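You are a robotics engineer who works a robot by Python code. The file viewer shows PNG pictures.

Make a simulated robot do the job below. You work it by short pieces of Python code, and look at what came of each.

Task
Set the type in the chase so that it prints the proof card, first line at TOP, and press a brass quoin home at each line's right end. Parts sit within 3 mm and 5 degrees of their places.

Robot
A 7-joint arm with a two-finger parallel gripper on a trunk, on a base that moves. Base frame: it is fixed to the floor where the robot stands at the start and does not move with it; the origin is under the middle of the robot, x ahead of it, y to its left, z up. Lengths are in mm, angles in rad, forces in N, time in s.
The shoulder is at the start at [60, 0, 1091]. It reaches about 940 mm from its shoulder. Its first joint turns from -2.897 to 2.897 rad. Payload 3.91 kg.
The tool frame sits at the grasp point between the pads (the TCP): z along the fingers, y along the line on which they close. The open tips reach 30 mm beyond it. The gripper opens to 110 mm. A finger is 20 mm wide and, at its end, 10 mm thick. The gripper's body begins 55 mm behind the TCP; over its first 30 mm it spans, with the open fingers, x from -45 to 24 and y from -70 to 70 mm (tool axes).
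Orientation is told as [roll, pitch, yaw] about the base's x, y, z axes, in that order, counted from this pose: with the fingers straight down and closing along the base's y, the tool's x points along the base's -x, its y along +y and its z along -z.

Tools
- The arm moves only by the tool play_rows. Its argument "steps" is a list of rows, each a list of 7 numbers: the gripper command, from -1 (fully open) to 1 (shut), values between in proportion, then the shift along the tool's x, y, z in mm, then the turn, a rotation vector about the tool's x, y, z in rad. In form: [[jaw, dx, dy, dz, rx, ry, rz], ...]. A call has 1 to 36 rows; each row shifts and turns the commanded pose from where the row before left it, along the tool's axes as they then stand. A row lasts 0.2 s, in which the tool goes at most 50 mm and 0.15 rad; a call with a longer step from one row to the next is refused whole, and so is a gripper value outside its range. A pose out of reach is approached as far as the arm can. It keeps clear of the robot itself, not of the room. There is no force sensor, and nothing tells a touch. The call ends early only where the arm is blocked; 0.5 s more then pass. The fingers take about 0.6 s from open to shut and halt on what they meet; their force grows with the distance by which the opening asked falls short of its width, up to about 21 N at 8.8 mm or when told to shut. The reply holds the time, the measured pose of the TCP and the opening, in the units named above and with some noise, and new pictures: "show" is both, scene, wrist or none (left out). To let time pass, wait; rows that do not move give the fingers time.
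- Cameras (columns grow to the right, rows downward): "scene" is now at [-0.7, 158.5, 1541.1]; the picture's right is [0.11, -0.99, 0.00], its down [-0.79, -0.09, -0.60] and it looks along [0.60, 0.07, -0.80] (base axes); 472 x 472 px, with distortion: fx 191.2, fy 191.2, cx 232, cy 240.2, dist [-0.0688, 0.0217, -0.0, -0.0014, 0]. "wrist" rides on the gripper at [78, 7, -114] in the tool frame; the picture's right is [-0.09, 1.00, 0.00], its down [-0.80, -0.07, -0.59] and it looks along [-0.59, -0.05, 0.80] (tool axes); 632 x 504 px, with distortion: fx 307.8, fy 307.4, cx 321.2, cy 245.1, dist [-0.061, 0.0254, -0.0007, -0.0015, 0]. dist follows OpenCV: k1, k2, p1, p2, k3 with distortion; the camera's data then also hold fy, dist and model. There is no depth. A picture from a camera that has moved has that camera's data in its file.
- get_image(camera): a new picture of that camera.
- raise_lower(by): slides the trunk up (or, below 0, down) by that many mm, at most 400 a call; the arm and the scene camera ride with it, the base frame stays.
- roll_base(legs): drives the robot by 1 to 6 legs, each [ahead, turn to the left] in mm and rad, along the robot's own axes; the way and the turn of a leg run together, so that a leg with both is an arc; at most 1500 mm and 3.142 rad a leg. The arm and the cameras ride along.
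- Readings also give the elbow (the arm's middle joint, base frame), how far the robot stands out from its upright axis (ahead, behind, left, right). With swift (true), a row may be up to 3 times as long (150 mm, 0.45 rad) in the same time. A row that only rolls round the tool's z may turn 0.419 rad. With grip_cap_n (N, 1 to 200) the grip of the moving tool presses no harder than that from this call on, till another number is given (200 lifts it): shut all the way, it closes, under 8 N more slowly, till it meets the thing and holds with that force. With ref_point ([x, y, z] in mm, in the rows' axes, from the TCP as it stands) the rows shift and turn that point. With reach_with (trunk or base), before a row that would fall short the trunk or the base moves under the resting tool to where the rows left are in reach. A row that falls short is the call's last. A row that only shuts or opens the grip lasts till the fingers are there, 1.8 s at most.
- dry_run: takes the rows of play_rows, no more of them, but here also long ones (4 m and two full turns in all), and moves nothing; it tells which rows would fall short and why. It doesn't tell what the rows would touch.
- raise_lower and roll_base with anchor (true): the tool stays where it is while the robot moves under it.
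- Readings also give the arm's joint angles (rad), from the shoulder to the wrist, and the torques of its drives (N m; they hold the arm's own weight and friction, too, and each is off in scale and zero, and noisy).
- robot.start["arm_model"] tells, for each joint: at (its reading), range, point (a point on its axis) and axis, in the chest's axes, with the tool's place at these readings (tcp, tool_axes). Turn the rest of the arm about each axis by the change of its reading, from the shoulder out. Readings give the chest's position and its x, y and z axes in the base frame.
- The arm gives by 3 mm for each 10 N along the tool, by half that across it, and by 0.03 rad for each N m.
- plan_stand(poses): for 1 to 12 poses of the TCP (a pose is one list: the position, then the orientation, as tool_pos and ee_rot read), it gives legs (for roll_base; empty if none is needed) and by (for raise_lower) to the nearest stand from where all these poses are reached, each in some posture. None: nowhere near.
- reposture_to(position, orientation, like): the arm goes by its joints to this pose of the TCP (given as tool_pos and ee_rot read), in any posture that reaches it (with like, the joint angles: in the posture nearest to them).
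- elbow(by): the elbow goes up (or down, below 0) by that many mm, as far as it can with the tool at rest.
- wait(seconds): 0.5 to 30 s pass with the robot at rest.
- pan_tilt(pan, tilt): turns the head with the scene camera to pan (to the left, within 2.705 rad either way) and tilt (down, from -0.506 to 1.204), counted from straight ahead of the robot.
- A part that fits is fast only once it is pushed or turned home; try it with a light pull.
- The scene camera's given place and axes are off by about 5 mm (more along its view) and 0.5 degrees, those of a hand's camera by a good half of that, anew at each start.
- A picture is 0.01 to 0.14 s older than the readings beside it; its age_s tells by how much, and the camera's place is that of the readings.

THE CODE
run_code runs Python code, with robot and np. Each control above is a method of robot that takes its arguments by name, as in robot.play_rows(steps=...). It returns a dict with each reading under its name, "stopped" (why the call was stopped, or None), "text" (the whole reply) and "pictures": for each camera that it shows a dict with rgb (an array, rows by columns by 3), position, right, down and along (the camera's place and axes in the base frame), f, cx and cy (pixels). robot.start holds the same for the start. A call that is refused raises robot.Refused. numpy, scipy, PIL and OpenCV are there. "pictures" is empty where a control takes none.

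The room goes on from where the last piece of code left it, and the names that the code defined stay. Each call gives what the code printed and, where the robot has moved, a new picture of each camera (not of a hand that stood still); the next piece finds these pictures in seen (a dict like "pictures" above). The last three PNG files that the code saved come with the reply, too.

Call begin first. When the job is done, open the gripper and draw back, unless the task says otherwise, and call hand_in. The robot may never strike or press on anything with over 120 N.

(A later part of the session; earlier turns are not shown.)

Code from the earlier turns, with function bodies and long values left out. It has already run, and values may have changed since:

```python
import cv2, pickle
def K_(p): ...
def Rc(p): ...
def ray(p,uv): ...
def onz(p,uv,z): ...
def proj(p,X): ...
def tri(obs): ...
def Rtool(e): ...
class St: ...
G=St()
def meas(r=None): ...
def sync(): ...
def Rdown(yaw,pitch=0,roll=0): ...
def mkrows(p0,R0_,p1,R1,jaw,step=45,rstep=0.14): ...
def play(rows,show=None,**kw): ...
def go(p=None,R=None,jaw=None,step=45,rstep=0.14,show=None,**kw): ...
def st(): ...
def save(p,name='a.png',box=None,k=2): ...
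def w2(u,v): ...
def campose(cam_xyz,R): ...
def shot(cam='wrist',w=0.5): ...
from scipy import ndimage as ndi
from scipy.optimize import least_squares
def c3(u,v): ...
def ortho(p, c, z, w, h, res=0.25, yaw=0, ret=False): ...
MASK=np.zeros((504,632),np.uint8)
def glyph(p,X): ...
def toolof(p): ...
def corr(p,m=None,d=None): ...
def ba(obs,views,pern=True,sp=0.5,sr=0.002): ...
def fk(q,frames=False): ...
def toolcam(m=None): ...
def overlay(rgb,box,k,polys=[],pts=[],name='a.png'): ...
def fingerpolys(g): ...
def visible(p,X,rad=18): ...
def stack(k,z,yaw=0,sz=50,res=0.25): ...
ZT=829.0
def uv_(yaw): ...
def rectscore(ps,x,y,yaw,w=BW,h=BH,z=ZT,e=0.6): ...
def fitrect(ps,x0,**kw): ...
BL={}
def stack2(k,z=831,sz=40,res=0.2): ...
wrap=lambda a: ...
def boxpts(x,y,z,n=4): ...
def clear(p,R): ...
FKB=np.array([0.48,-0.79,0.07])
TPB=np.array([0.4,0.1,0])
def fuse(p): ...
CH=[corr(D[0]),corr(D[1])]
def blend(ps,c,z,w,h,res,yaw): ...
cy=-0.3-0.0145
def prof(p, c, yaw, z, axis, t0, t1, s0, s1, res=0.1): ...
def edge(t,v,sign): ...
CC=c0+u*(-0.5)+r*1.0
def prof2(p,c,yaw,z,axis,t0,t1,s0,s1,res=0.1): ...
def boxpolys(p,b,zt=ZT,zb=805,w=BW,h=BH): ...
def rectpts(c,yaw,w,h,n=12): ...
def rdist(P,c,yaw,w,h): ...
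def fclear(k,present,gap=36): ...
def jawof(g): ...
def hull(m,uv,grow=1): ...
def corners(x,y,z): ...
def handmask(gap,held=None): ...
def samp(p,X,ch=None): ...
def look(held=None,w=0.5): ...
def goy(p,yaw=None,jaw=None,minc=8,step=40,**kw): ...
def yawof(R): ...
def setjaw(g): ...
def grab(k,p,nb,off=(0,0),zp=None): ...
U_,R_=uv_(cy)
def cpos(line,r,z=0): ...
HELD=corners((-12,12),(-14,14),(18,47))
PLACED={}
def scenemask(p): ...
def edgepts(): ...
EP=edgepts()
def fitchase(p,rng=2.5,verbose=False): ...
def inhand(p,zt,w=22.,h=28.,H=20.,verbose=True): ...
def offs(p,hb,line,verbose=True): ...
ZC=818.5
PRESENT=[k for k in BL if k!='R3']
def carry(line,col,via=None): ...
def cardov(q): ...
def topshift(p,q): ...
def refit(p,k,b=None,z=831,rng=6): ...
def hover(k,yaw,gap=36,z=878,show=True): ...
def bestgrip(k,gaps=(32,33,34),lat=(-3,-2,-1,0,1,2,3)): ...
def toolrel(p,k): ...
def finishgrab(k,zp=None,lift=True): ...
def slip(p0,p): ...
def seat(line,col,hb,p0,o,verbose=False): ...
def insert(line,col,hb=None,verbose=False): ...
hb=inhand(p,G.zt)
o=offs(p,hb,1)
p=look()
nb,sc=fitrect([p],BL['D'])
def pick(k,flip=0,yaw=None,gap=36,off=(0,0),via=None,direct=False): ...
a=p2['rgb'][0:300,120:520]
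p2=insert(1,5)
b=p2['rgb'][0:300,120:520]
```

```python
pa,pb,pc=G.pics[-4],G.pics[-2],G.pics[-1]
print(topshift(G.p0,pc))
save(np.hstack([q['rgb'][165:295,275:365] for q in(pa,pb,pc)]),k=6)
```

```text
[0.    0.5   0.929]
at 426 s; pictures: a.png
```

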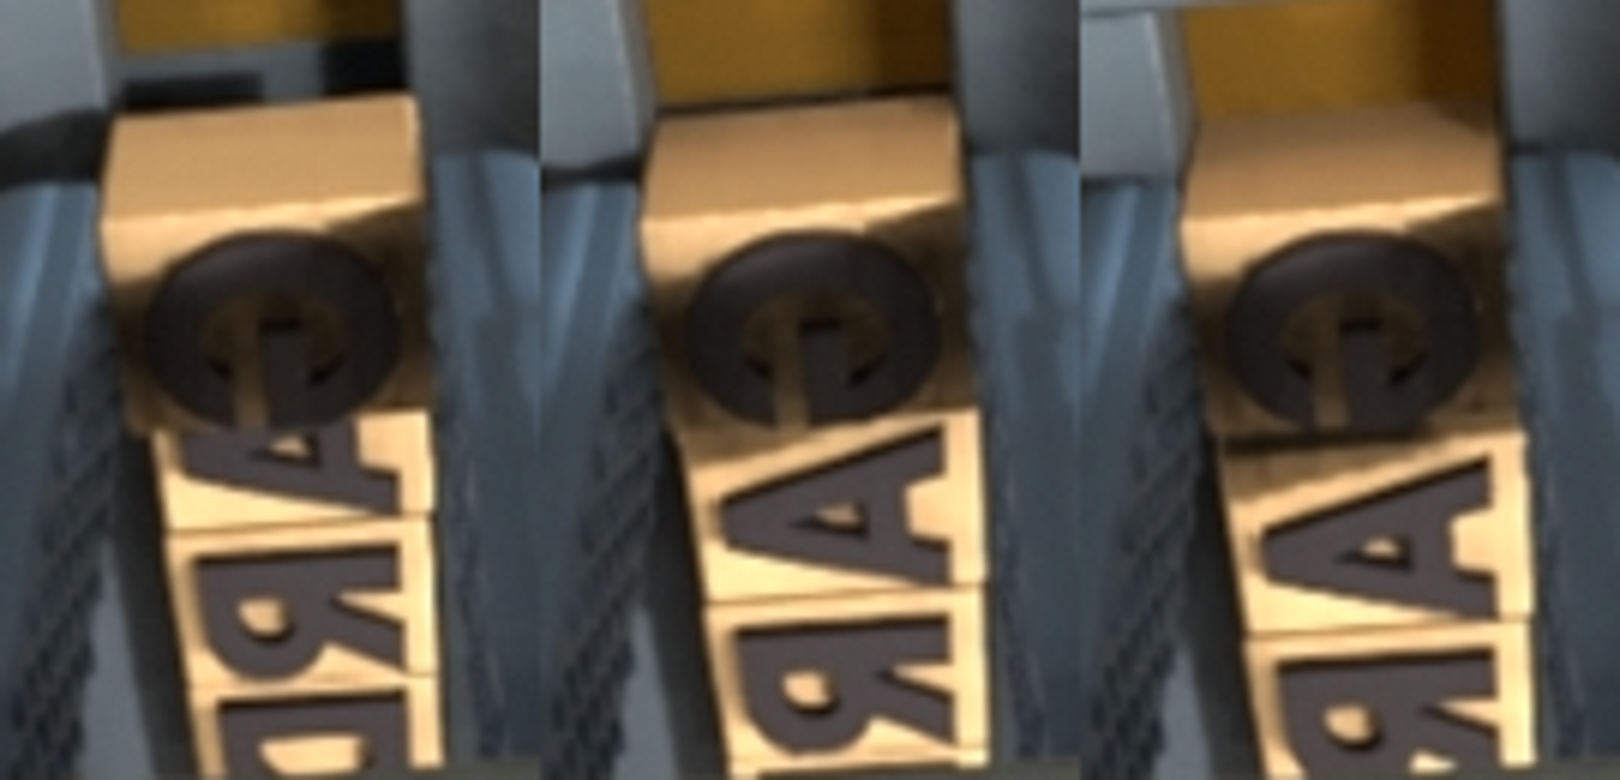

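```python
def slip(p0,p):
    a=topshift(p0,p)[1]/2
    if G.flip: return a
    b=inhand(p,G.zt,verbose=False)[0]-inhand(p0,G.zt,verbose=False)[0]
    return a if abs(a)<abs(b) else b
p=look(HELD); o=offs(p,G.hb,1); p2=seat(1,5,G.hb,G.p0,o)
goy([*G.p[:2],900]); goy([750,110,900]); goy([620,20,900],0.0)
for k in('H','Y','R1'):
    ya=wrap(BL[k][2]+np.pi/2)
    rows=mkrows(G.p,G.R,np.r_[BL[k][:2],900],Rdown(ya),G.jaw,4000,7)+[[G.jaw,0,0,49,0,0,0]]
    print(k,robot.dry_run(steps=rows)['text'])
```

```text
chase fit du,dr,yaw*100,dz [ 0.193  0.655 -0.239 -0.558] n 21 ends 10 mad 0.05
  block u 0.21 r 49.60 bottom-rim -8.72 dyaw -0.0001 tilt u,r 0.0023 0.0056 TP-cmd [-1.765 -2.214  2.111]
  down [ 0.278 49.554 -8.452 -0.001] 0.25
  slid [ 0.221 46.643 -8.665 -0.001] target 46 0.0
  result: u 0.20 r-nominal 0.92 yaw 0.001 score 0.55 chase [ 0.878 -0.173 -0.129 -0.089]
H every row is in reach
Y would fall short: row 2 (row 2: joint 4 at its end (1 is at the shoulder); short by 49.0 mm and 0.0 rad; another posture of the arm reaches the last pose; with reach_with the robot looks for a place from which the rows are in reach)
R1 would fall short: row 1, 2 (row 1: joint 4 at its end (1 is at the shoulder); short by 19.0 mm and 0.122 rad; the last pose is in reach with the trunk moved by -150.0 mm; with reach_with the robot looks for a place from which the rows are in reach)
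at 435 s; pictures: scene, wrist
```

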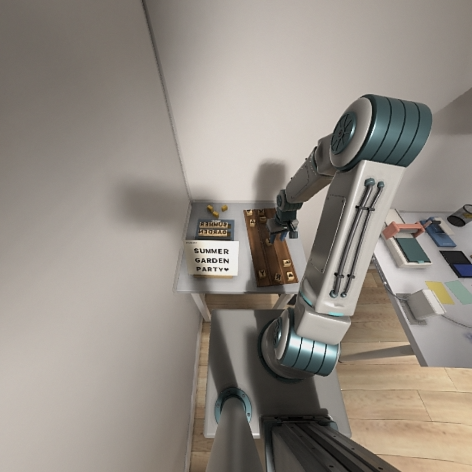

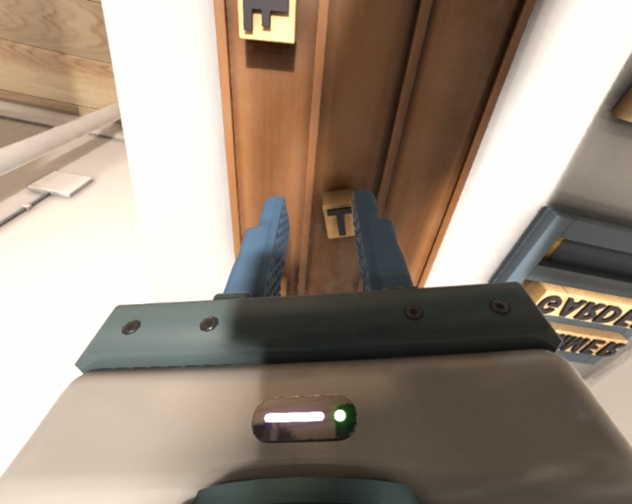

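```python
goy([660,20,930],0.0)
def based(legs):
    global FKB
    r=robot.roll_base(legs=legs); G.last=r; print(r['stopped'],r['robot x, y, heading'],r['chest position'])
    r=robot.wait(seconds=1.0); G.last=r
    G.chest=(np.array(r['chest position']),np.array(r['chest axes']).T)
    sync(); G.yaw+=wrap(yawof(G.R)-G.yaw)
based([[-55,0]]); st()
goy([560,40,900],0.0)
for i in range(3):
    goy([560-15*i,40,900-10*i],0.0)
    p=look(); f,fR=fk(p['q']); tp,Rt=toolof(p)
    print('fk-FKB',f-FKB-G.p,'tp',p['tp']-TPB-G.p,'cam',tp-G.p)
    for k in('H','R1','Y','F'):
        nb,sc=refit(p,k); print('  ',k,nb-BL[k],round(sc,2))
```

```text
None [124.6, 199.7, -0.287] [125.7, 199.4, 1091.2]
t 437.9 pos [606.5  34.2 929.6] err [0. 0. 0.] rot [0.0, -0.001, 0.003] rerr [0. 0. 0.] gap 33.9 
  q [0.248, 0.527, 0.248, 2.028, -0.215, 0.609, -0.145] tq [0.82, -16.43, 1.54, -5.67, 0.07, -0.1, 0.06] elb [377.5, 76.5, 1399.7]
fk-FKB [-1.064  2.107  0.723] tp [-2.   0.3  1.1] cam [-5.166  2.448  1.03 ]
   H [-0.23  -0.164 -0.045] 0.48
   R1 [-0.386 -0.226 -0.015] 0.7
   Y [-1.049 -0.244  0.   ] 0.93
   F [-1.02   0.    -0.015] 0.89
fk-FKB [-0.46   0.768  1.683] tp [-1.2 -0.2  1.6] cam [-4.5    1.217  1.612]
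   H [-0.271 -0.571  0.   ] 0.96
   R1 [-0.379 -0.947 -0.015] 0.88
   Y [-0.942 -0.868  0.   ] 0.94
   F [-0.941 -0.627 -0.015] 0.9
fk-FKB [0.191 1.286 1.187] tp [-2.  -0.3 -0.1] cam [-4.352  2.068  0.759]
   H [-0.818 -0.102  0.   ] 0.92
   R1 [-1.049 -0.509 -0.015] 0.87
   Y [-1.535 -0.777  0.   ] 0.93
   F [-1.491 -0.314 -0.015] 0.53
at 442 s; pictures: scene, wrist
```

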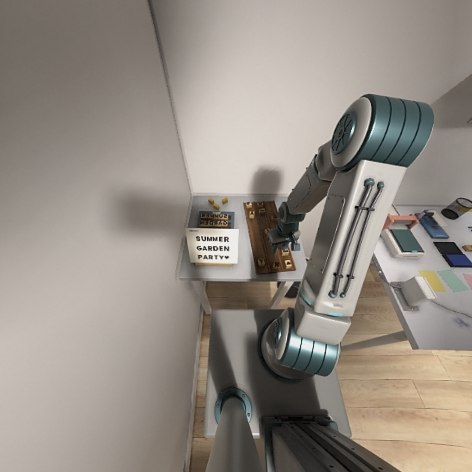

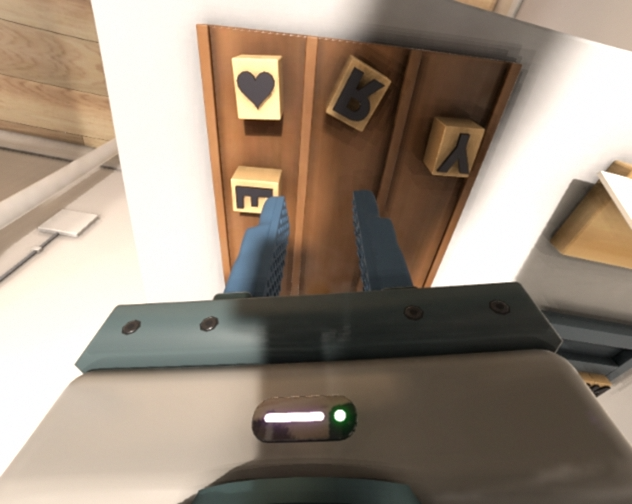

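```python
pick('H',via=[560,0,900]); carry(2,0); p2=insert(2,0); save(p2,'c.png',(120,0,520,300),2.5)
```

```text
H refit [-0.169  0.414  0.045] score 0.82 gap 36.0 TP-cmd [-0.183 -0.024  0.616] q [ 0.091  0.48  -0.166  2.405  0.293  0.276  0.885]
down: TP-tgt [-0.509  0.177  0.991] rerr [ 0.004  0.    -0.002]
gap 27.0 TP-tgt [-0.131  0.002  0.924]
lifted gap 27.0
  in hand x 0.14 y -0.41 width 27.69 skew -0.001
  aligned 1 [  0.213 -60.38    2.456   0.   ]
  entered [  0.228 -60.565   0.845   0.001] slip -0.23
  NOT IN, lifting
  aligned 5 [  0.095 -59.995   8.167  -0.001]
  entered [ -0.528 -60.258 -11.975   0.001] slip 1.38
Traceback (most recent call last):
  File "code51", line 2, in <module>
    pick('H',via=[560,0,900]); carry(2,0); p2=insert(2,0); save(p2,'c.png',(120,0,520,300),2.5)
                                              ~~~~~~^^^^^
  File "code45", line 33, in insert
    if abs(sl)>.5: raise Exception('slipped')
                   ^^^^^^^^^^^^^^^^^^^^^^^^^^
Exception: slipped
at 477 s; pictures: scene, wrist, a.png, b.png
```

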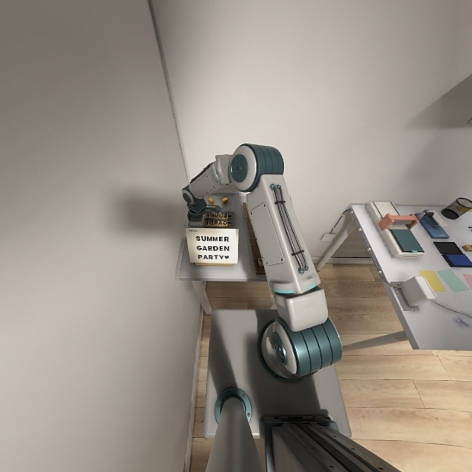

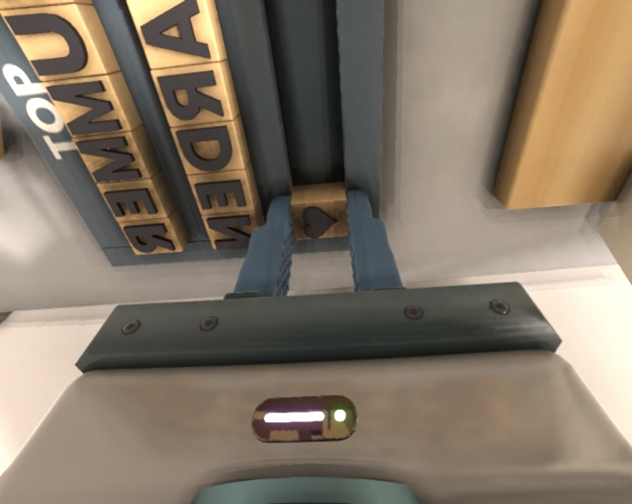

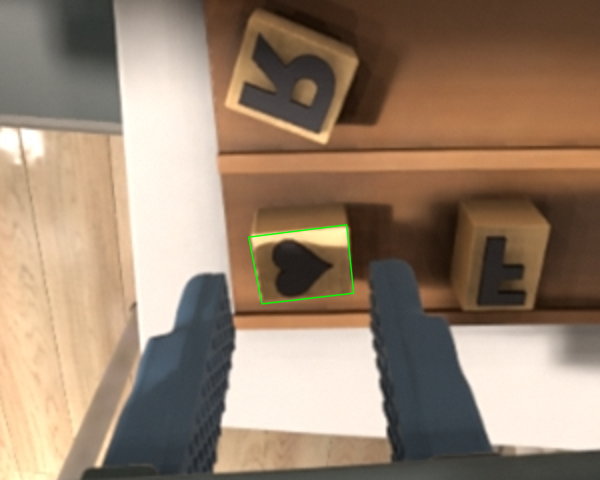

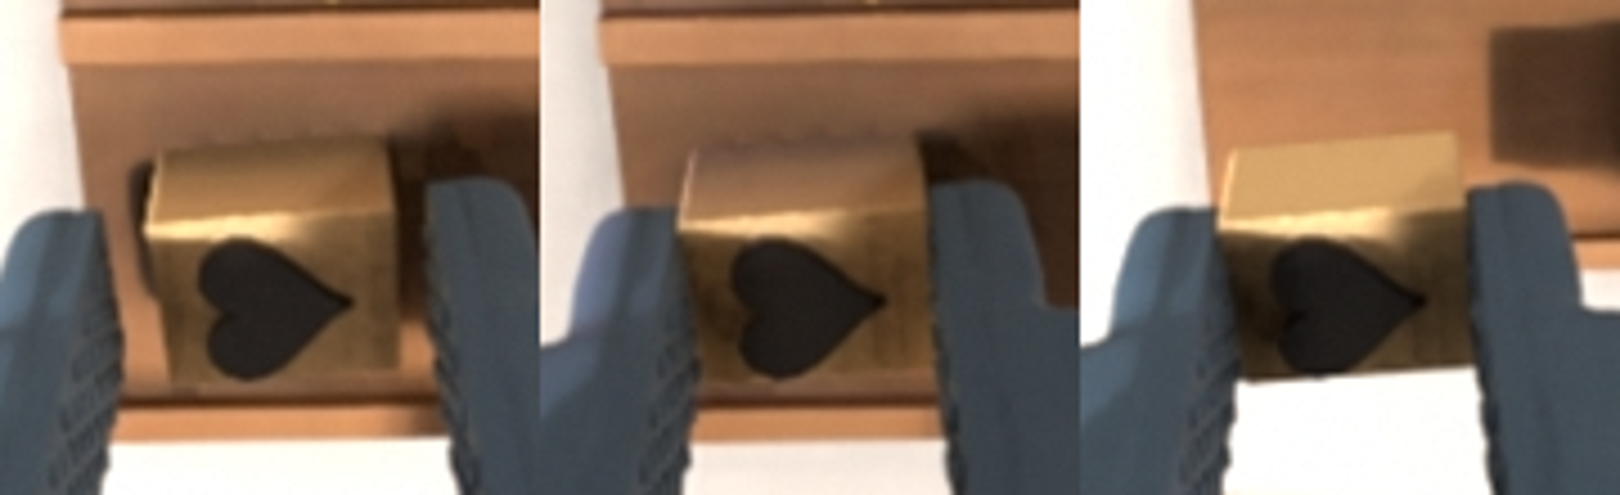

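```python
for q in G.pics[-11:]:
    f=fuse(q); f['mask']=handmask(27,HELD); a=fitchase(f)
    X=f['TP']+f['TR']@G.hb-cpos(2,0)
    print('cmd z %.1f meas z %.1f'%(q['cp'][2],f['TP'][2]),'u %.2f r %.2f bottom %.1f'%(X@U_,X@R_,X[2]-ZC),'fit',a,'inhand',inhand(q,G.zt,verbose=False)[:2])
st()
save(np.hstack([q['rgb'][135:275,255:395] for q in(G.pics[-10],G.pics[-9],G.pics[-2],G.pics[-1])]),k=3.2)
```

```text
cmd z 868.0 meas z 868.5 u -0.74 r -62.13 bottom 7.1 fit [  0.633   0.      0.06  -10.565] inhand [ 0.136 -0.407]
cmd z 852.8 meas z 853.7 u 0.12 r -60.31 bottom -7.7 fit [ -0.002  -0.      0.151 -10.157] inhand [-0.144 -0.361]
cmd z 847.3 meas z 852.5 u 0.43 r -60.53 bottom -8.9 fit [ 0.249  0.     0.084 -9.72 ] inhand [-0.095 -0.277]
cmd z 853.3 meas z 853.9 u 0.48 r -60.11 bottom -7.5 fit [-1.137 -0.     0.055 -0.518] inhand [-0.117 -0.222]
cmd z 862.7 meas z 864.1 u -0.95 r -60.46 bottom 2.7 fit [  0.658  -0.     -0.034 -10.444] inhand [ 0.122 -0.4  ]
cmd z 851.4 meas z 851.9 u 1.13 r -60.25 bottom -9.6 fit [-0.905  0.    -0.056 -0.458] inhand [-0.503 -0.088]
cmd z 862.3 meas z 862.6 u -0.81 r -60.90 bottom 1.2 fit [  1.082  -0.     -0.034 -10.583] inhand [-0.101  0.095]
cmd z 852.3 meas z 860.0 u 0.61 r -60.68 bottom -1.5 fit [  1.023  -0.      0.197 -10.277] inhand [-0.368  0.525]
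cmd z 845.3 meas z 848.9 u 0.37 r -59.73 bottom -12.5 fit [ 0.855  0.     0.015 -0.487] inhand [-1.892 -0.636]
cmd z 859.1 meas z 859.5 u 0.09 r -59.95 bottom -1.9 fit [  0.046   0.      0.091 -10.057] inhand [-1.742 -0.841]
cmd z 848.0 meas z 849.0 u -0.08 r -60.22 bottom -12.5 fit [ 0.495  0.     0.079 -0.478] inhand [-1.945 -0.652]
t 476.8 pos [744.3 328.3 848.2] err [-0.492  0.681  0.222] rot [0.002, 0.0, 1.259] rerr [0.001 0.002 0.003] gap 27.0 
  q [-0.267, 0.958, 0.422, 1.517, -0.497, 0.778, -0.654] tq [0.99, -22.74, 3.42, -6.41, -0.02, -0.19, 0.03] elb [512.0, 191.3, 1283.1]
at 477 s; pictures: a.png
```

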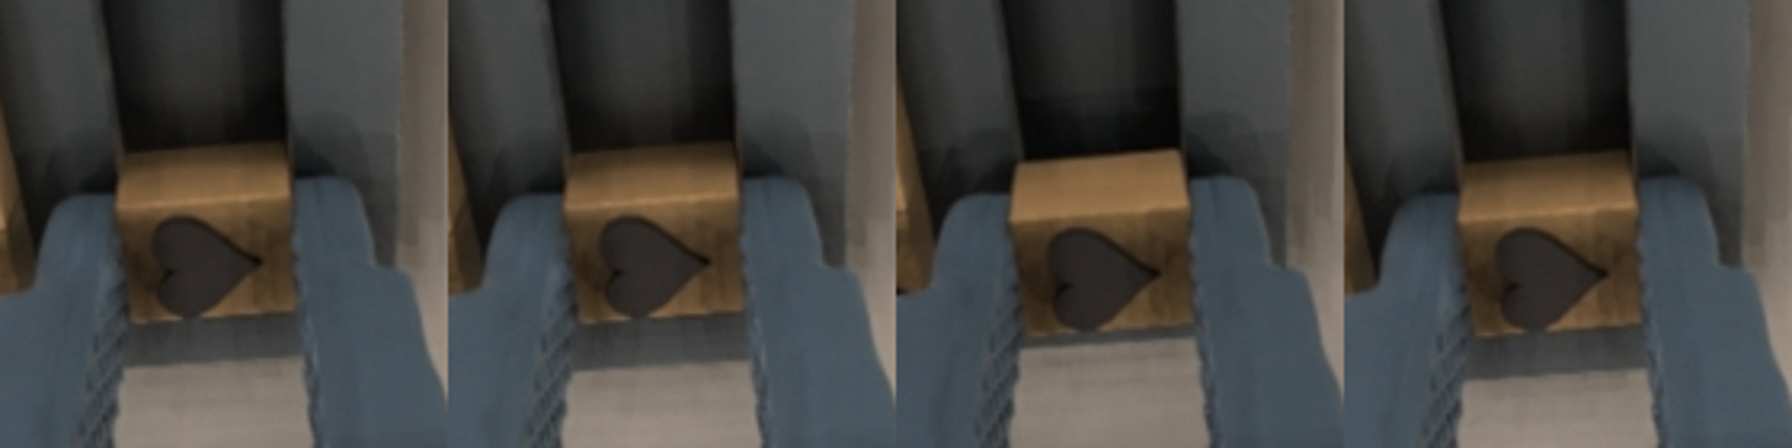

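```python
# calibrate outer edges against the channel edges in the empty-chase views
PL=dict(PLACED);PLACED.clear()
for j,p in enumerate(CH):
    p=dict(p);p['mask']=MASK;a=fitchase(p);c=CC+U_*a[0]+R_*a[1];z=ZC+a[3];ya=cy+a[2]/100
    rel=p['position']-CC
    print(j,np.round([rel@U_,rel@R_]),a,np.round([edge(*prof(p,c,ya,z,'u',-82,-74,-50,50),-1),edge(*prof(p,c,ya,z,'u',84,92,-50,50),1),edge(*prof(p,c,ya,z,'r',-94,-86,-50,50),-1)],2))
PLACED.update(PL)
for q in G.pics[-11:]:
    f=fuse(q); f['mask']=handmask(27,HELD)
    print(np.round([edge(*prof(f,CC,cy,ZC,'u',-82,-74,-40,20),-1),edge(*prof(f,CC,cy,ZC,'u',-63,-58,-40,20),-1),edge(*prof(f,CC,cy,ZC,'u',-32.3,-29,-40,20),1),edge(*prof(f,CC,cy,ZC,'r',-94,-86,0,70),-1)],2))
```

```text
0 [ 14. 113.] [-0.142  0.819 -0.088 -1.02 ] [-80.38  89.75 -89.28]
1 [138. 167.] [ 1.665 -0.989 -0.02  -0.032] [-77.27  91.75    nan]
2 [-17.  70.] [-0.047  0.227  0.038 -0.568] [-78.93  91.3  -89.42]
3 [-1. 66.] [0.397 0.12  0.017 0.229] [-79.71  89.8  -89.51]
4 [  4. 147.] [ 0.416  0.271  0.026 -0.288] [  nan 87.03   nan]
5 [45. 92.] [-0.019 -0.501  0.039 -1.05 ] [-77.53  90.97 -89.43]
6 [60. 85.] [-0.287  0.413  0.04  -1.349] [-77.22  91.57 -89.57]
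[-80.59 -59.49 -31.83 -90.07]
[-81.25 -60.05 -31.64 -89.94]
[-81.12 -59.8  -31.35 -90.2 ]
[-80.99 -59.7  -31.47 -89.65]
[-80.57 -59.47 -31.82 -90.03]
[-80.6  -59.39 -31.78 -89.11]
[-79.96 -59.   -31.84 -89.62]
[-80.15 -58.94 -31.79 -89.65]
[-80.7  -59.6  -31.31 -89.03]
[-81.18 -60.   -31.57 -89.15]
[-81.1  -59.98 -31.61 -89.21]
at 477 s; pictures: none, as the robot has not moved
```

```python
import matplotlib; matplotlib.use('Agg'); import matplotlib.pyplot as plt
fig,ax=plt.subplots(2,1,figsize=(16,10))
for i in(-11,-10,-8,-1):
    f=fuse(G.pics[i]); f['mask']=handmask(27,HELD)
    t,v=prof(f,CC,cy,ZC,'u',-84,-14,-35,0); ax[0].plot(t,np.exp(v)-15,label=str(i))
for j in(0,3,4):
    t,v=prof(CH[j],CC,cy,ZC,'u',-84,-14,-35,30); ax[1].plot(t,np.exp(v)-15,label=str(j))
for a in ax: a.legend();a.set_xticks(np.arange(-84,-13,2));a.grid()
plt.tight_layout();plt.savefig('a.png',dpi=100)
```

```text
Traceback (most recent call last):
  File "code54", line 2, in <module>
    import matplotlib; matplotlib.use('Agg'); import matplotlib.pyplot as plt
    ^^^^^^^^^^^^^^^^^
ModuleNotFoundError: No module named 'matplotlib'
at 477 s; pictures: none, as the robot has not moved
```

```python
def plot(curves,t0,t1,v1,W=1600,H=450):
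    im=np.full((H,W,3),255,np.uint8);cols=[(255,0,0),(0,150,0),(0,0,255),(0,0,0),(200,120,0)]
    for t in np.arange(t0,t1,2):
        x=int((t-t0)/(t1-t0)*W);cv2.line(im,(x,0),(x,H),(220,220,220));cv2.putText(im,str(t),(x-10,H-4),0,.4,(0,0,0))
    for (t,v),c in zip(curves,cols):
        cv2.polylines(im,[np.c_[(t-t0)/(t1-t0)*W,H-v/v1*H].astype(np.int32)],False,c,1,cv2.LINE_AA)
    return im
c1=[];c2=[]
for i in(-11,-10,-8,-1):
    f=fuse(G.pics[i]); f['mask']=handmask(27,HELD)
    t,v=prof(f,CC,cy,ZC,'u',-84,-14,-35,0); c1.append((t,np.exp(v)-15))
for j in(0,3,4):
    t,v=prof(CH[j],CC,cy,ZC,'u',-84,-14,-35,30)
    if v is not None: c2.append((t,np.exp(v)-15))
save(np.vstack([plot(c1,-84,-14,160),plot(c2,-84,-14,160)]),k=1)
```

```text
at 477 s; pictures: a.png
```

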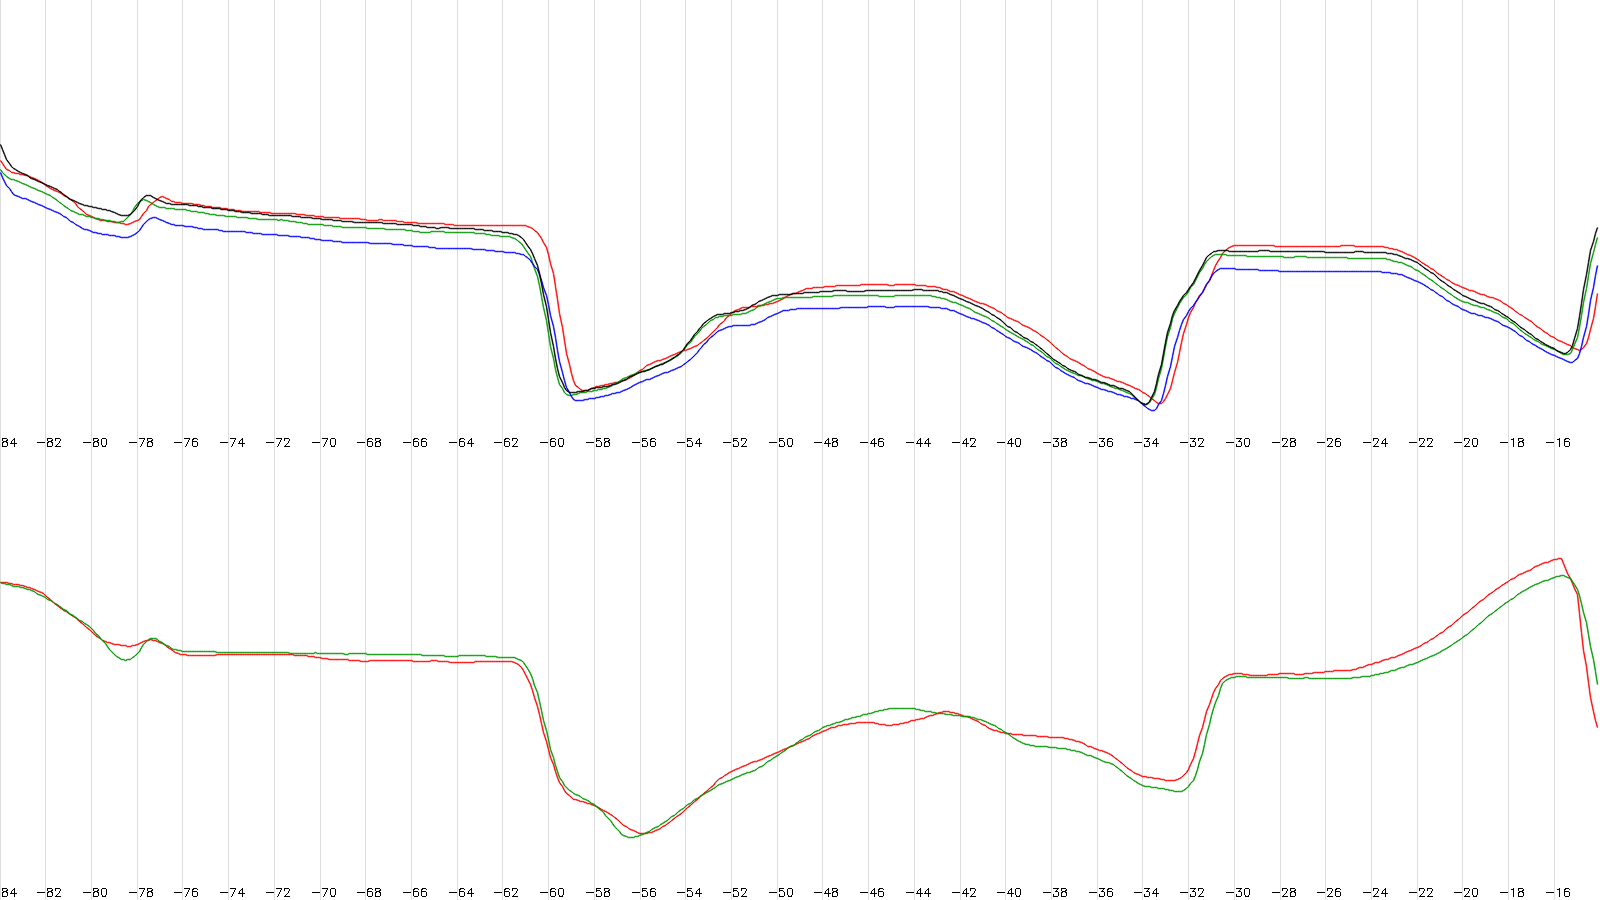

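```python
def fitchase(p,rng=2.5,verbose=False):
    q=dict(p);q['mask']=scenemask(p);q.pop('_g',None)
    rel=p['position']-CC; cu,cr=rel@U_,rel@R_
    t=np.arange(-rng,rng+.01,.1);ss=np.linspace(-2.5,2.5,6);rows=[];ys=[]
    for u,r,nu,nr in EP:
        n=U_*nu+R_*nr;tt=U_*nr+R_*nu
        z=ZC-0.3
        if nu and u<-30 and -60<cu<-48: z=ZC-10
        X=CC+U_*u+R_*r+[0,0,z]+t[:,None,None]*n+ss[None,:,None]*tt
        v,ok=samp(q,X)
        if not ok.all(): continue
        v=np.exp(v).mean(1); d=np.gradient(ndi.gaussian_filter1d(v,2.5),t)
        i=np.argmax(d)
        if i<5 or i>len(t)-6 or d[i]<0.10*v.mean(): continue
        w=np.clip(d-d[i]*.6,0,None)*(abs(t-t[i])<.9); e=(w*t).sum()/w.sum()
        rows.append([nu,nr,(nu*r-nr*u)/100]);ys.append(e)
    if len(ys)<6: raise Exception('chase not seen')
    A=np.array(rows);y=np.array(ys)
    so=least_squares(lambda a:np.r_[(A@a-y)/.25,a/[3,1.0,.15]],np.zeros(3),loss='soft_l1')
    a=so.x
    if verbose: print('  chase fit du,dr,yaw*100',a,'n',len(y),'ends',int(abs(A[:,1]).sum()),'mad',np.median(abs(A@a-y)).round(2))
    return np.r_[a,0]
for q in G.pics[-11:]:
    f=fuse(q); f['mask']=handmask(27,HELD); o=offs(f,G.hb,2,False); print(o,fitchase(f,verbose=True))
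G.zt-=3.0
p=look(HELD); hb=inhand(p,G.zt); o=offs(p,hb,2)
goy(G.p+[0,0,1.2]); 
for it in range(2):
    p=look(HELD); o=offs(p,hb,2)
    if o[1]<-63.4: break
    goy(G.p+R_*(-64.3-o[1]),step=1.5)
p=look(HELD); o=offs(p,hb,2)
save(p,box=(170,120,420,280),k=5)
```

```text
chase fit du,dr,yaw*100 [0.593 0.    0.027] n 20 ends 0 mad 0.1
[ -1.315 -62.145   7.065   0.001] [0.593 0.    0.027 0.   ]
  chase fit du,dr,yaw*100 [-0.063  0.     0.034] n 18 ends 0 mad 0.09
[  0.203 -60.326  -7.701   0.001] [-0.063  0.     0.034  0.   ]
  chase fit du,dr,yaw*100 [0.248 0.    0.015] n 18 ends 0 mad 0.05
[  0.187 -60.533  -8.875   0.002] [0.248 0.    0.015 0.   ]
  chase fit du,dr,yaw*100 [0.241 0.    0.025] n 18 ends 0 mad 0.11
[  0.257 -60.123  -7.542   0.001] [0.241 0.    0.025 0.   ]
  chase fit du,dr,yaw*100 [ 0.637  0.    -0.008] n 18 ends 0 mad 0.1
[ -1.59  -60.453   2.692   0.   ] [ 0.637  0.    -0.008  0.   ]
  chase fit du,dr,yaw*100 [ 0.546  0.    -0.016] n 18 ends 0 mad 0.13
[  0.575 -60.247  -9.557   0.   ] [ 0.546  0.    -0.016  0.   ]
  chase fit du,dr,yaw*100 [ 1.094  0.    -0.017] n 18 ends 0 mad 0.13
[ -1.914 -60.892   1.193  -0.   ] [ 1.094  0.    -0.017  0.   ]
  chase fit du,dr,yaw*100 [ 1.039 -0.     0.049] n 18 ends 0 mad 0.11
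[ -0.404 -60.706  -1.469   0.001] [ 1.039 -0.     0.049  0.   ]
  chase fit du,dr,yaw*100 [0.368 0.    0.012] n 16 ends 0 mad 0.11
[  0.009 -59.739 -12.514   0.001] [0.368 0.    0.012 0.   ]
  chase fit du,dr,yaw*100 [0.002 0.    0.011] n 18 ends 0 mad 0.06
[  0.091 -59.958  -1.89   -0.   ] [0.002 0.    0.011 0.   ]
  chase fit du,dr,yaw*100 [-0.032  0.     0.033] n 16 ends 0 mad 0.1
[ -0.028 -60.237 -12.453   0.001] [-0.032  0.     0.033  0.   ]
  in hand x -0.58 y -0.52 width 29.07 skew 0.010
  chase fit du,dr,yaw*100 [-0.035  0.     0.027] n 16 ends 0 mad 0.11
  block u 0.08 r -60.94 bottom-rim -9.46 dyaw 0.0010 tilt u,r -0.0005 -0.0028 TP-cmd [-1.299  0.898  0.99 ]
  chase fit du,dr,yaw*100 [0.781 0.    0.016] n 18 ends 0 mad 0.06
  block u 0.05 r -61.38 bottom-rim -8.01 dyaw 0.0007 tilt u,r -0.0013 -0.0009 TP-cmd [-0.473  1.13   1.241]
  chase fit du,dr,yaw*100 [0.742 0.    0.028] n 18 ends 0 mad 0.07
  block u 0.01 r -63.57 bottom-rim -8.27 dyaw 0.0014 tilt u,r -0.0007 -0.0015 TP-cmd [-0.772  0.429  0.973]
  chase fit du,dr,yaw*100 [0.715 0.    0.032] n 18 ends 0 mad 0.06
  block u 0.01 r -63.56 bottom-rim -8.24 dyaw 0.0013 tilt u,r -0.0007 -0.0015 TP-cmd [-0.803  0.427  1.005]
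at 480 s; pictures: scene, wrist, a.png
```

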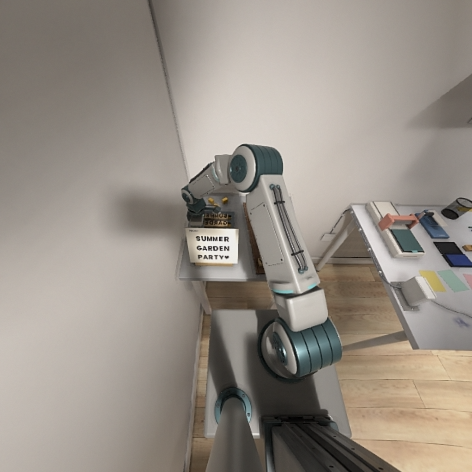

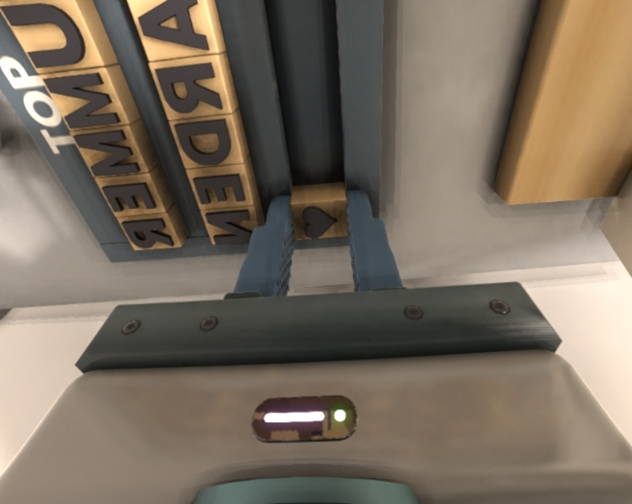

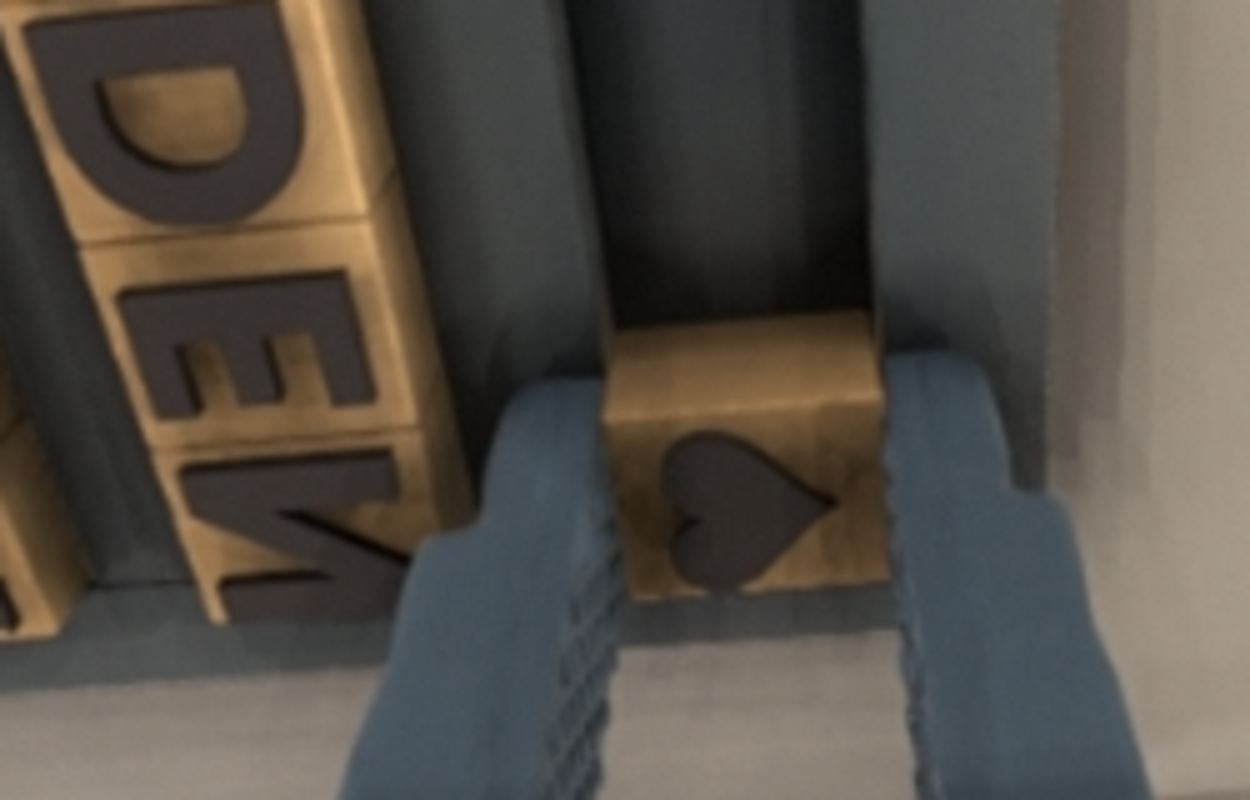

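```python
LINES=[['R3','E2','M2','M1','U','S'],['N','E1','D','R2','A1','G'],['H','Y','T','R1','A2','P']]
def survey(p,verbose=True):
    out={}
    for (l,c) in PLACED:
        if c>5: continue
        k=LINES[l][c];X=cpos(l,-64+22*c,831)
        uv=proj(p,[X+U_*a+R_*b for a in(-14,0,14) for b in(-11,0,11)])
        if uv.min()<0 or uv[:,0].max()>631 or uv[:,1].max()>400 or p['mask'][uv[:,1].astype(int),uv[:,0].astype(int)].any(): continue
        nb,sc=refit(p,k,np.r_[X[:2],cy],z=830.7,rng=4); d=np.r_[nb[:2],831]-X
        out[k]=(d@U_,d@R_,nb[2]-cy,sc)
    if verbose: print('  '+'; '.join('%s u%.1f r%.1f a%.2f s%.2f'%(k,*v) for k,v in out.items()))
    return out
setjaw(jawof(34)); robot.wait(seconds=0.5); goy(G.p+[0,0,26],step=9); PLACED[(2,0)]=-64
p=look(); survey(p); save(p,'c.png',(20,0,520,300),2.5)
```

```text
R3 u-0.6 r1.0 a-0.02 s0.83; E2 u-0.6 r-0.0 a0.00 s0.80; M2 u-1.4 r-0.2 a0.00 s0.84; M1 u-1.0 r-1.0 a0.03 s0.84; E1 u0.4 r-0.6 a0.00 s0.91; D u-0.4 r-0.4 a0.03 s0.73; R2 u0.2 r-0.8 a0.03 s0.90; H u0.5 r1.4 a0.05 s0.79
at 483 s; pictures: scene, wrist, c.png
```

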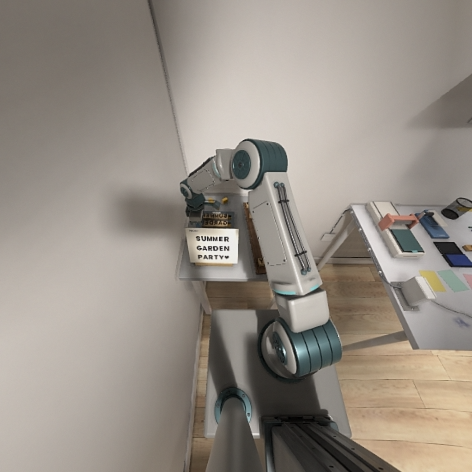

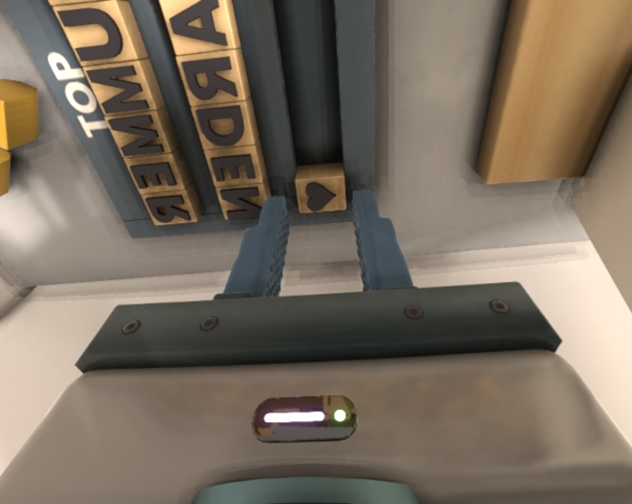

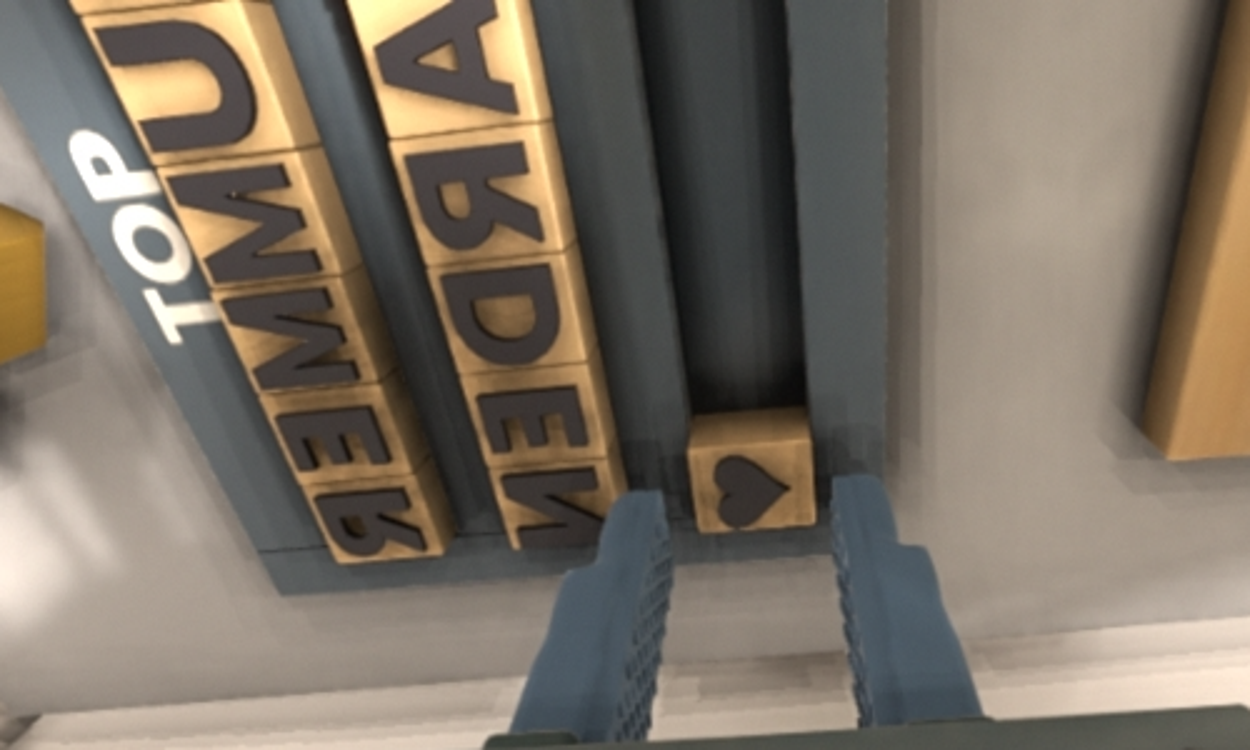

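```python
def seat(line,col,hb,p0,o,verbose=False,extra=0.9):
    rt=-64+22*col
    goy(G.p+[0,0,-8.6-o[2]],step=3); p=look(HELD); o=offs(p,hb,line,verbose); sl=slip(p0,p); print('  down',o,round(sl,2))
    if o[2]>-7.0 or abs(sl)>.7: raise Exception('not down')
    for it in range(2):
        goy(G.p+R_*(rt-extra-o[1]),step=1.5); p=look(HELD); o=offs(p,hb,line,verbose); print('  slid',o,'target',rt,round(slip(p0,p),2),G.last['joint torques'])
        if o[1]<rt+0.7: break
    setjaw(jawof(34)); robot.wait(seconds=0.5)
    goy(G.p+[0,0,26],step=9); PLACED[(line,col)]=rt
    p2=look(); G.after=p2; survey(p2)
    return p2
_goy=goy
def goy(p,*a,**k):
    if p[2]<G.zmin: raise Exception('too low %s'%p)
    return _goy(p,*a,**k)
G.zmin=847.5
pick('Y',via=[600,30,900]); carry(2,1); p2=insert(2,1); save(p2,'c.png',(20,0,520,300),2.5)
```

```text
Y refit [-0.426 -0.137  0.   ] score 0.93 gap 36.4 TP-cmd [-0.929  1.688  1.829] q [ 0.248  0.506  0.391  2.405 -0.63   0.319 -0.998]
down: TP-tgt [-0.111  0.896  0.963] rerr [-0.    -0.002 -0.006]
gap 27.2 TP-tgt [-0.202  0.896  0.959]
lifted gap 27.2
  in hand x 1.16 y -0.39 width 27.71 skew 0.000
  aligned 2 [ -0.132 -37.952   3.172  -0.002]
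  entered [ -0.    -38.207  -2.953  -0.002] slip 0.0
  down [  0.028 -37.714  -8.779  -0.002] -0.12
  slid [  0.051 -41.822  -8.25   -0.004] target -42 0.0 [-0.71, -22.64, 5.27, -7.03, 0.37, -0.83, 0.04]
  R3 u-0.2 r2.4 a-0.02 s0.83; E2 u-0.2 r1.2 a0.00 s0.79; M2 u-1.0 r1.0 a0.00 s0.84; M1 u-0.6 r0.4 a0.03 s0.84; U u-1.4 r1.0 a0.02 s0.70; D u-0.2 r1.0 a0.03 s0.74; R2 u0.4 r0.4 a0.02 s0.89; A1 u0.0 r0.6 a0.03 s0.82; H u0.9 r2.2 a0.03 s0.76; Y u-0.0 r1.4 a0.00 s0.85
at 509 s; pictures: scene, wrist, a.png, b.png, c.png
```

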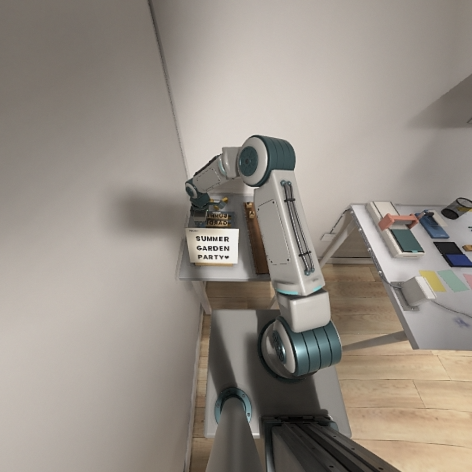

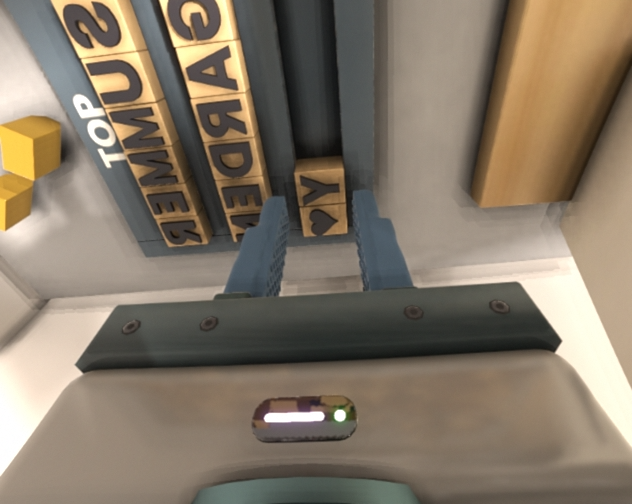

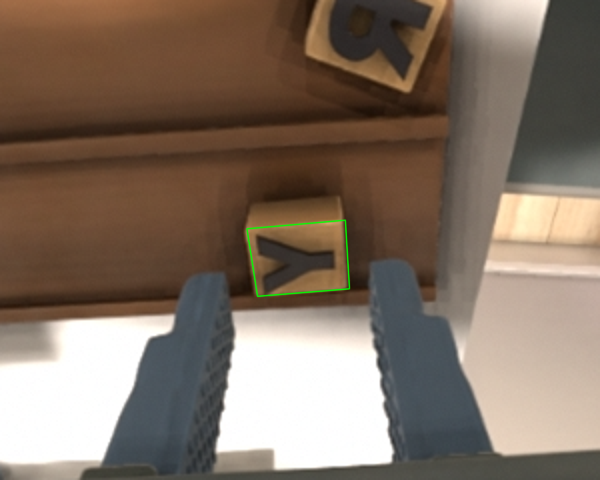

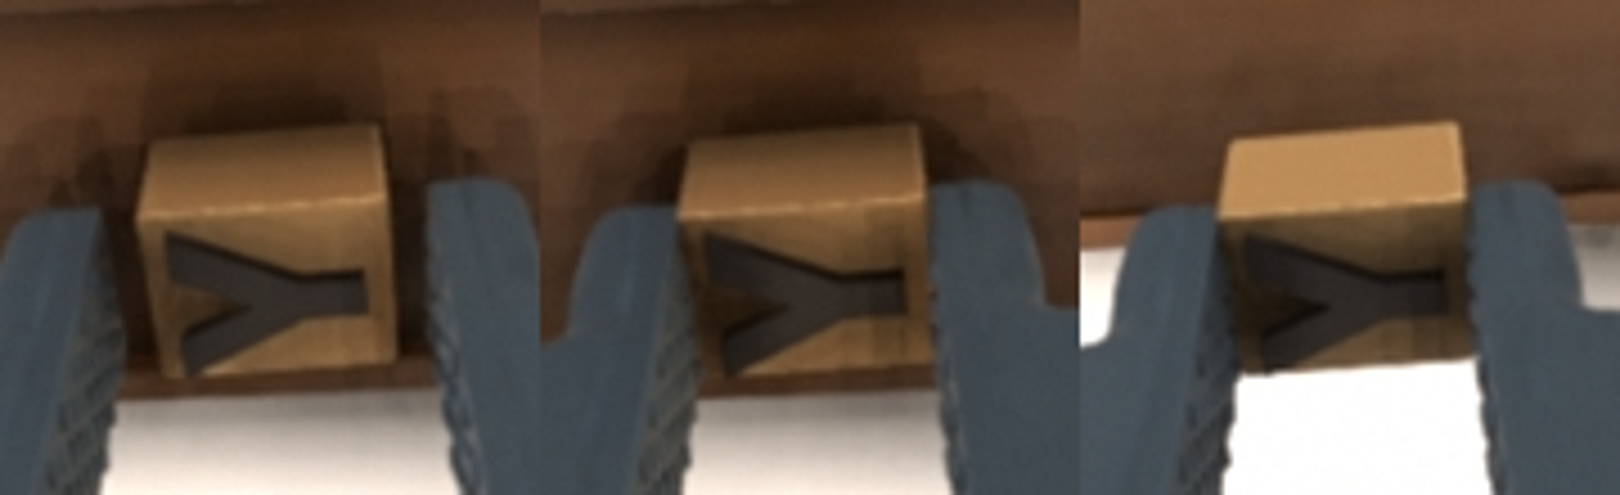

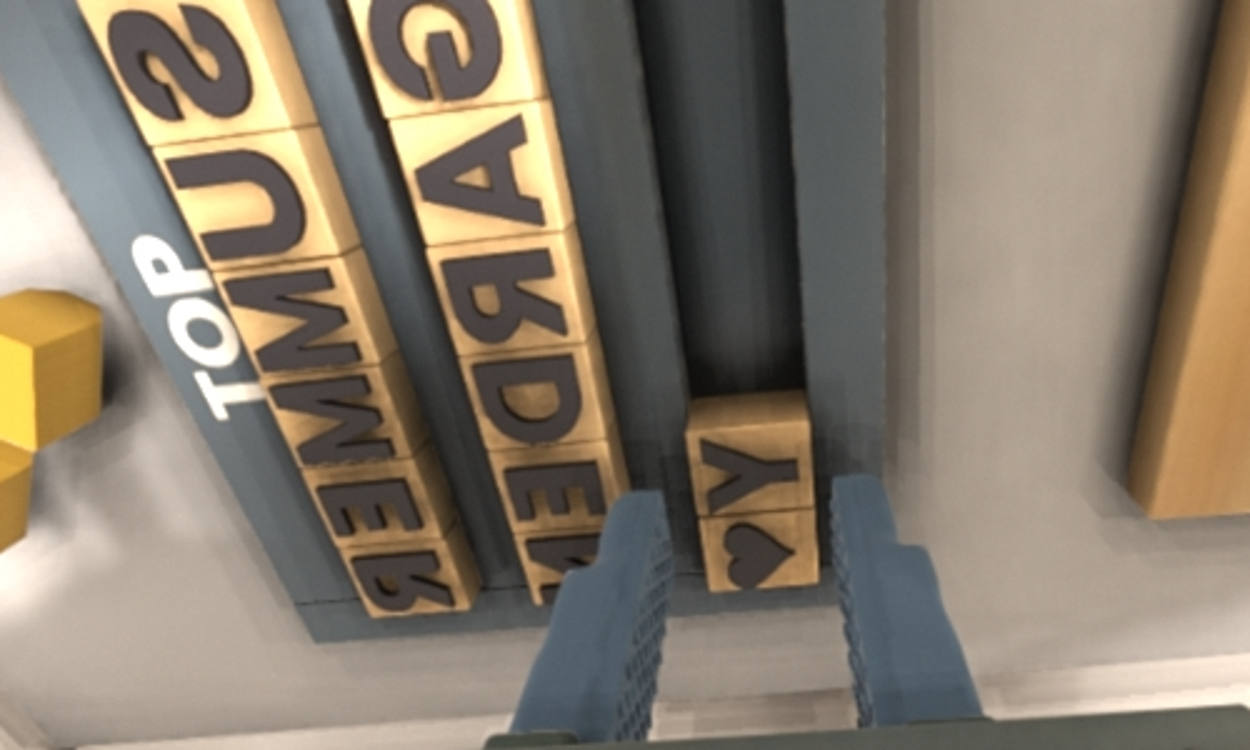

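```python
pick('T',via=[660,20,900]); carry(2,2); p2=insert(2,2); a=p2['rgb'][0:300,120:520]
pick('R1',via=[600,30,900]); carry(2,3); p2=insert(2,3); b=p2['rgb'][0:300,120:520]
save(np.hstack([a,b]),'c.png',k=2)
```

```text
T refit [0.964 0.48  0.015] score 0.64 gap 36.1 TP-cmd [-0.649  0.546  1.197] q [-0.12   0.703 -0.188  1.878  0.227  0.583  1.005]
down: TP-tgt [-1.894 -0.046  0.325] rerr [ 0.003  0.003 -0.004]
gap 27.0 TP-tgt [-1.727  0.298  0.292]
lifted gap 27.0
  in hand x 0.72 y -0.54 width 27.80 skew 0.006
  aligned 1 [  0.104 -16.471   1.752   0.006]
  entered [  0.176 -16.826  -2.887   0.005] slip 0.0
  down [  0.154 -16.999  -9.294   0.006] -0.22
  slid [  0.146 -18.432  -8.378   0.004] target -20 -0.12 [-0.39, -22.15, 4.96, -6.73, 0.24, -0.69, 0.04]
  slid [  0.288 -20.479  -9.362   0.003] target -20 -0.12 [-1.85, -22.12, 6.54, -7.31, 0.55, -1.42, 0.01]
  R3 u-0.2 r2.2 a-0.02 s0.82; E2 u-0.0 r1.0 a0.00 s0.81; M2 u-0.8 r0.8 a-0.02 s0.85; M1 u-0.4 r0.0 a0.02 s0.86; U u-1.4 r0.6 a0.00 s0.71; S u0.0 r0.2 a0.05 s0.75; R2 u0.6 r-0.0 a0.02 s0.89; A1 u0.0 r0.0 a0.03 s0.84; G u0.8 r-0.2 a-0.04 s0.79; H u1.1 r2.0 a0.03 s0.75; Y u0.4 r0.8 a0.00 s0.77; T u0.8 r1.4 a0.03 s0.77
R1 refit [-1.173 -1.38  -0.03 ] score 0.79 gap 35.7 TP-cmd [-2.676  0.575  0.302] q [ 0.363  0.475  0.297  2.457 -0.525  0.267 -0.883]
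down: TP-tgt [-0.13   0.358  0.359] rerr [0.003 0.002 0.001]
gap 26.9 TP-tgt [-0.096  0.335  0.291]
lifted gap 26.9
  in hand x -1.27 y -0.37 width 27.80 skew -0.002
  aligned 5 [-0.319  5.136  1.696 -0.001]
  entered [-0.055  5.615 -3.378 -0.001] slip -0.06
  down [ 0.048  5.505 -7.868 -0.   ] -0.12
  slid [ 0.058  2.429 -8.078 -0.001] target 2 -0.12 [-0.23, -21.33, 4.77, -6.26, 0.23, -0.67, 0.04]
  M2 u-1.6 r1.4 a-0.02 s0.79; M1 u-1.4 r0.2 a0.03 s0.84; U u-2.2 r0.8 a0.02 s0.72; S u-1.0 r0.6 a0.05 s0.77; A1 u-0.8 r0.2 a0.03 s0.87; G u-0.0 r0.2 a-0.04 s0.86; Y u-0.4 r1.0 a0.00 s0.79; T u0.2 r1.2 a0.02 s0.88; R1 u-0.4 r2.0 a-0.02 s0.82
at 569 s; pictures: scene, wrist, a.png, b.png, c.png
```

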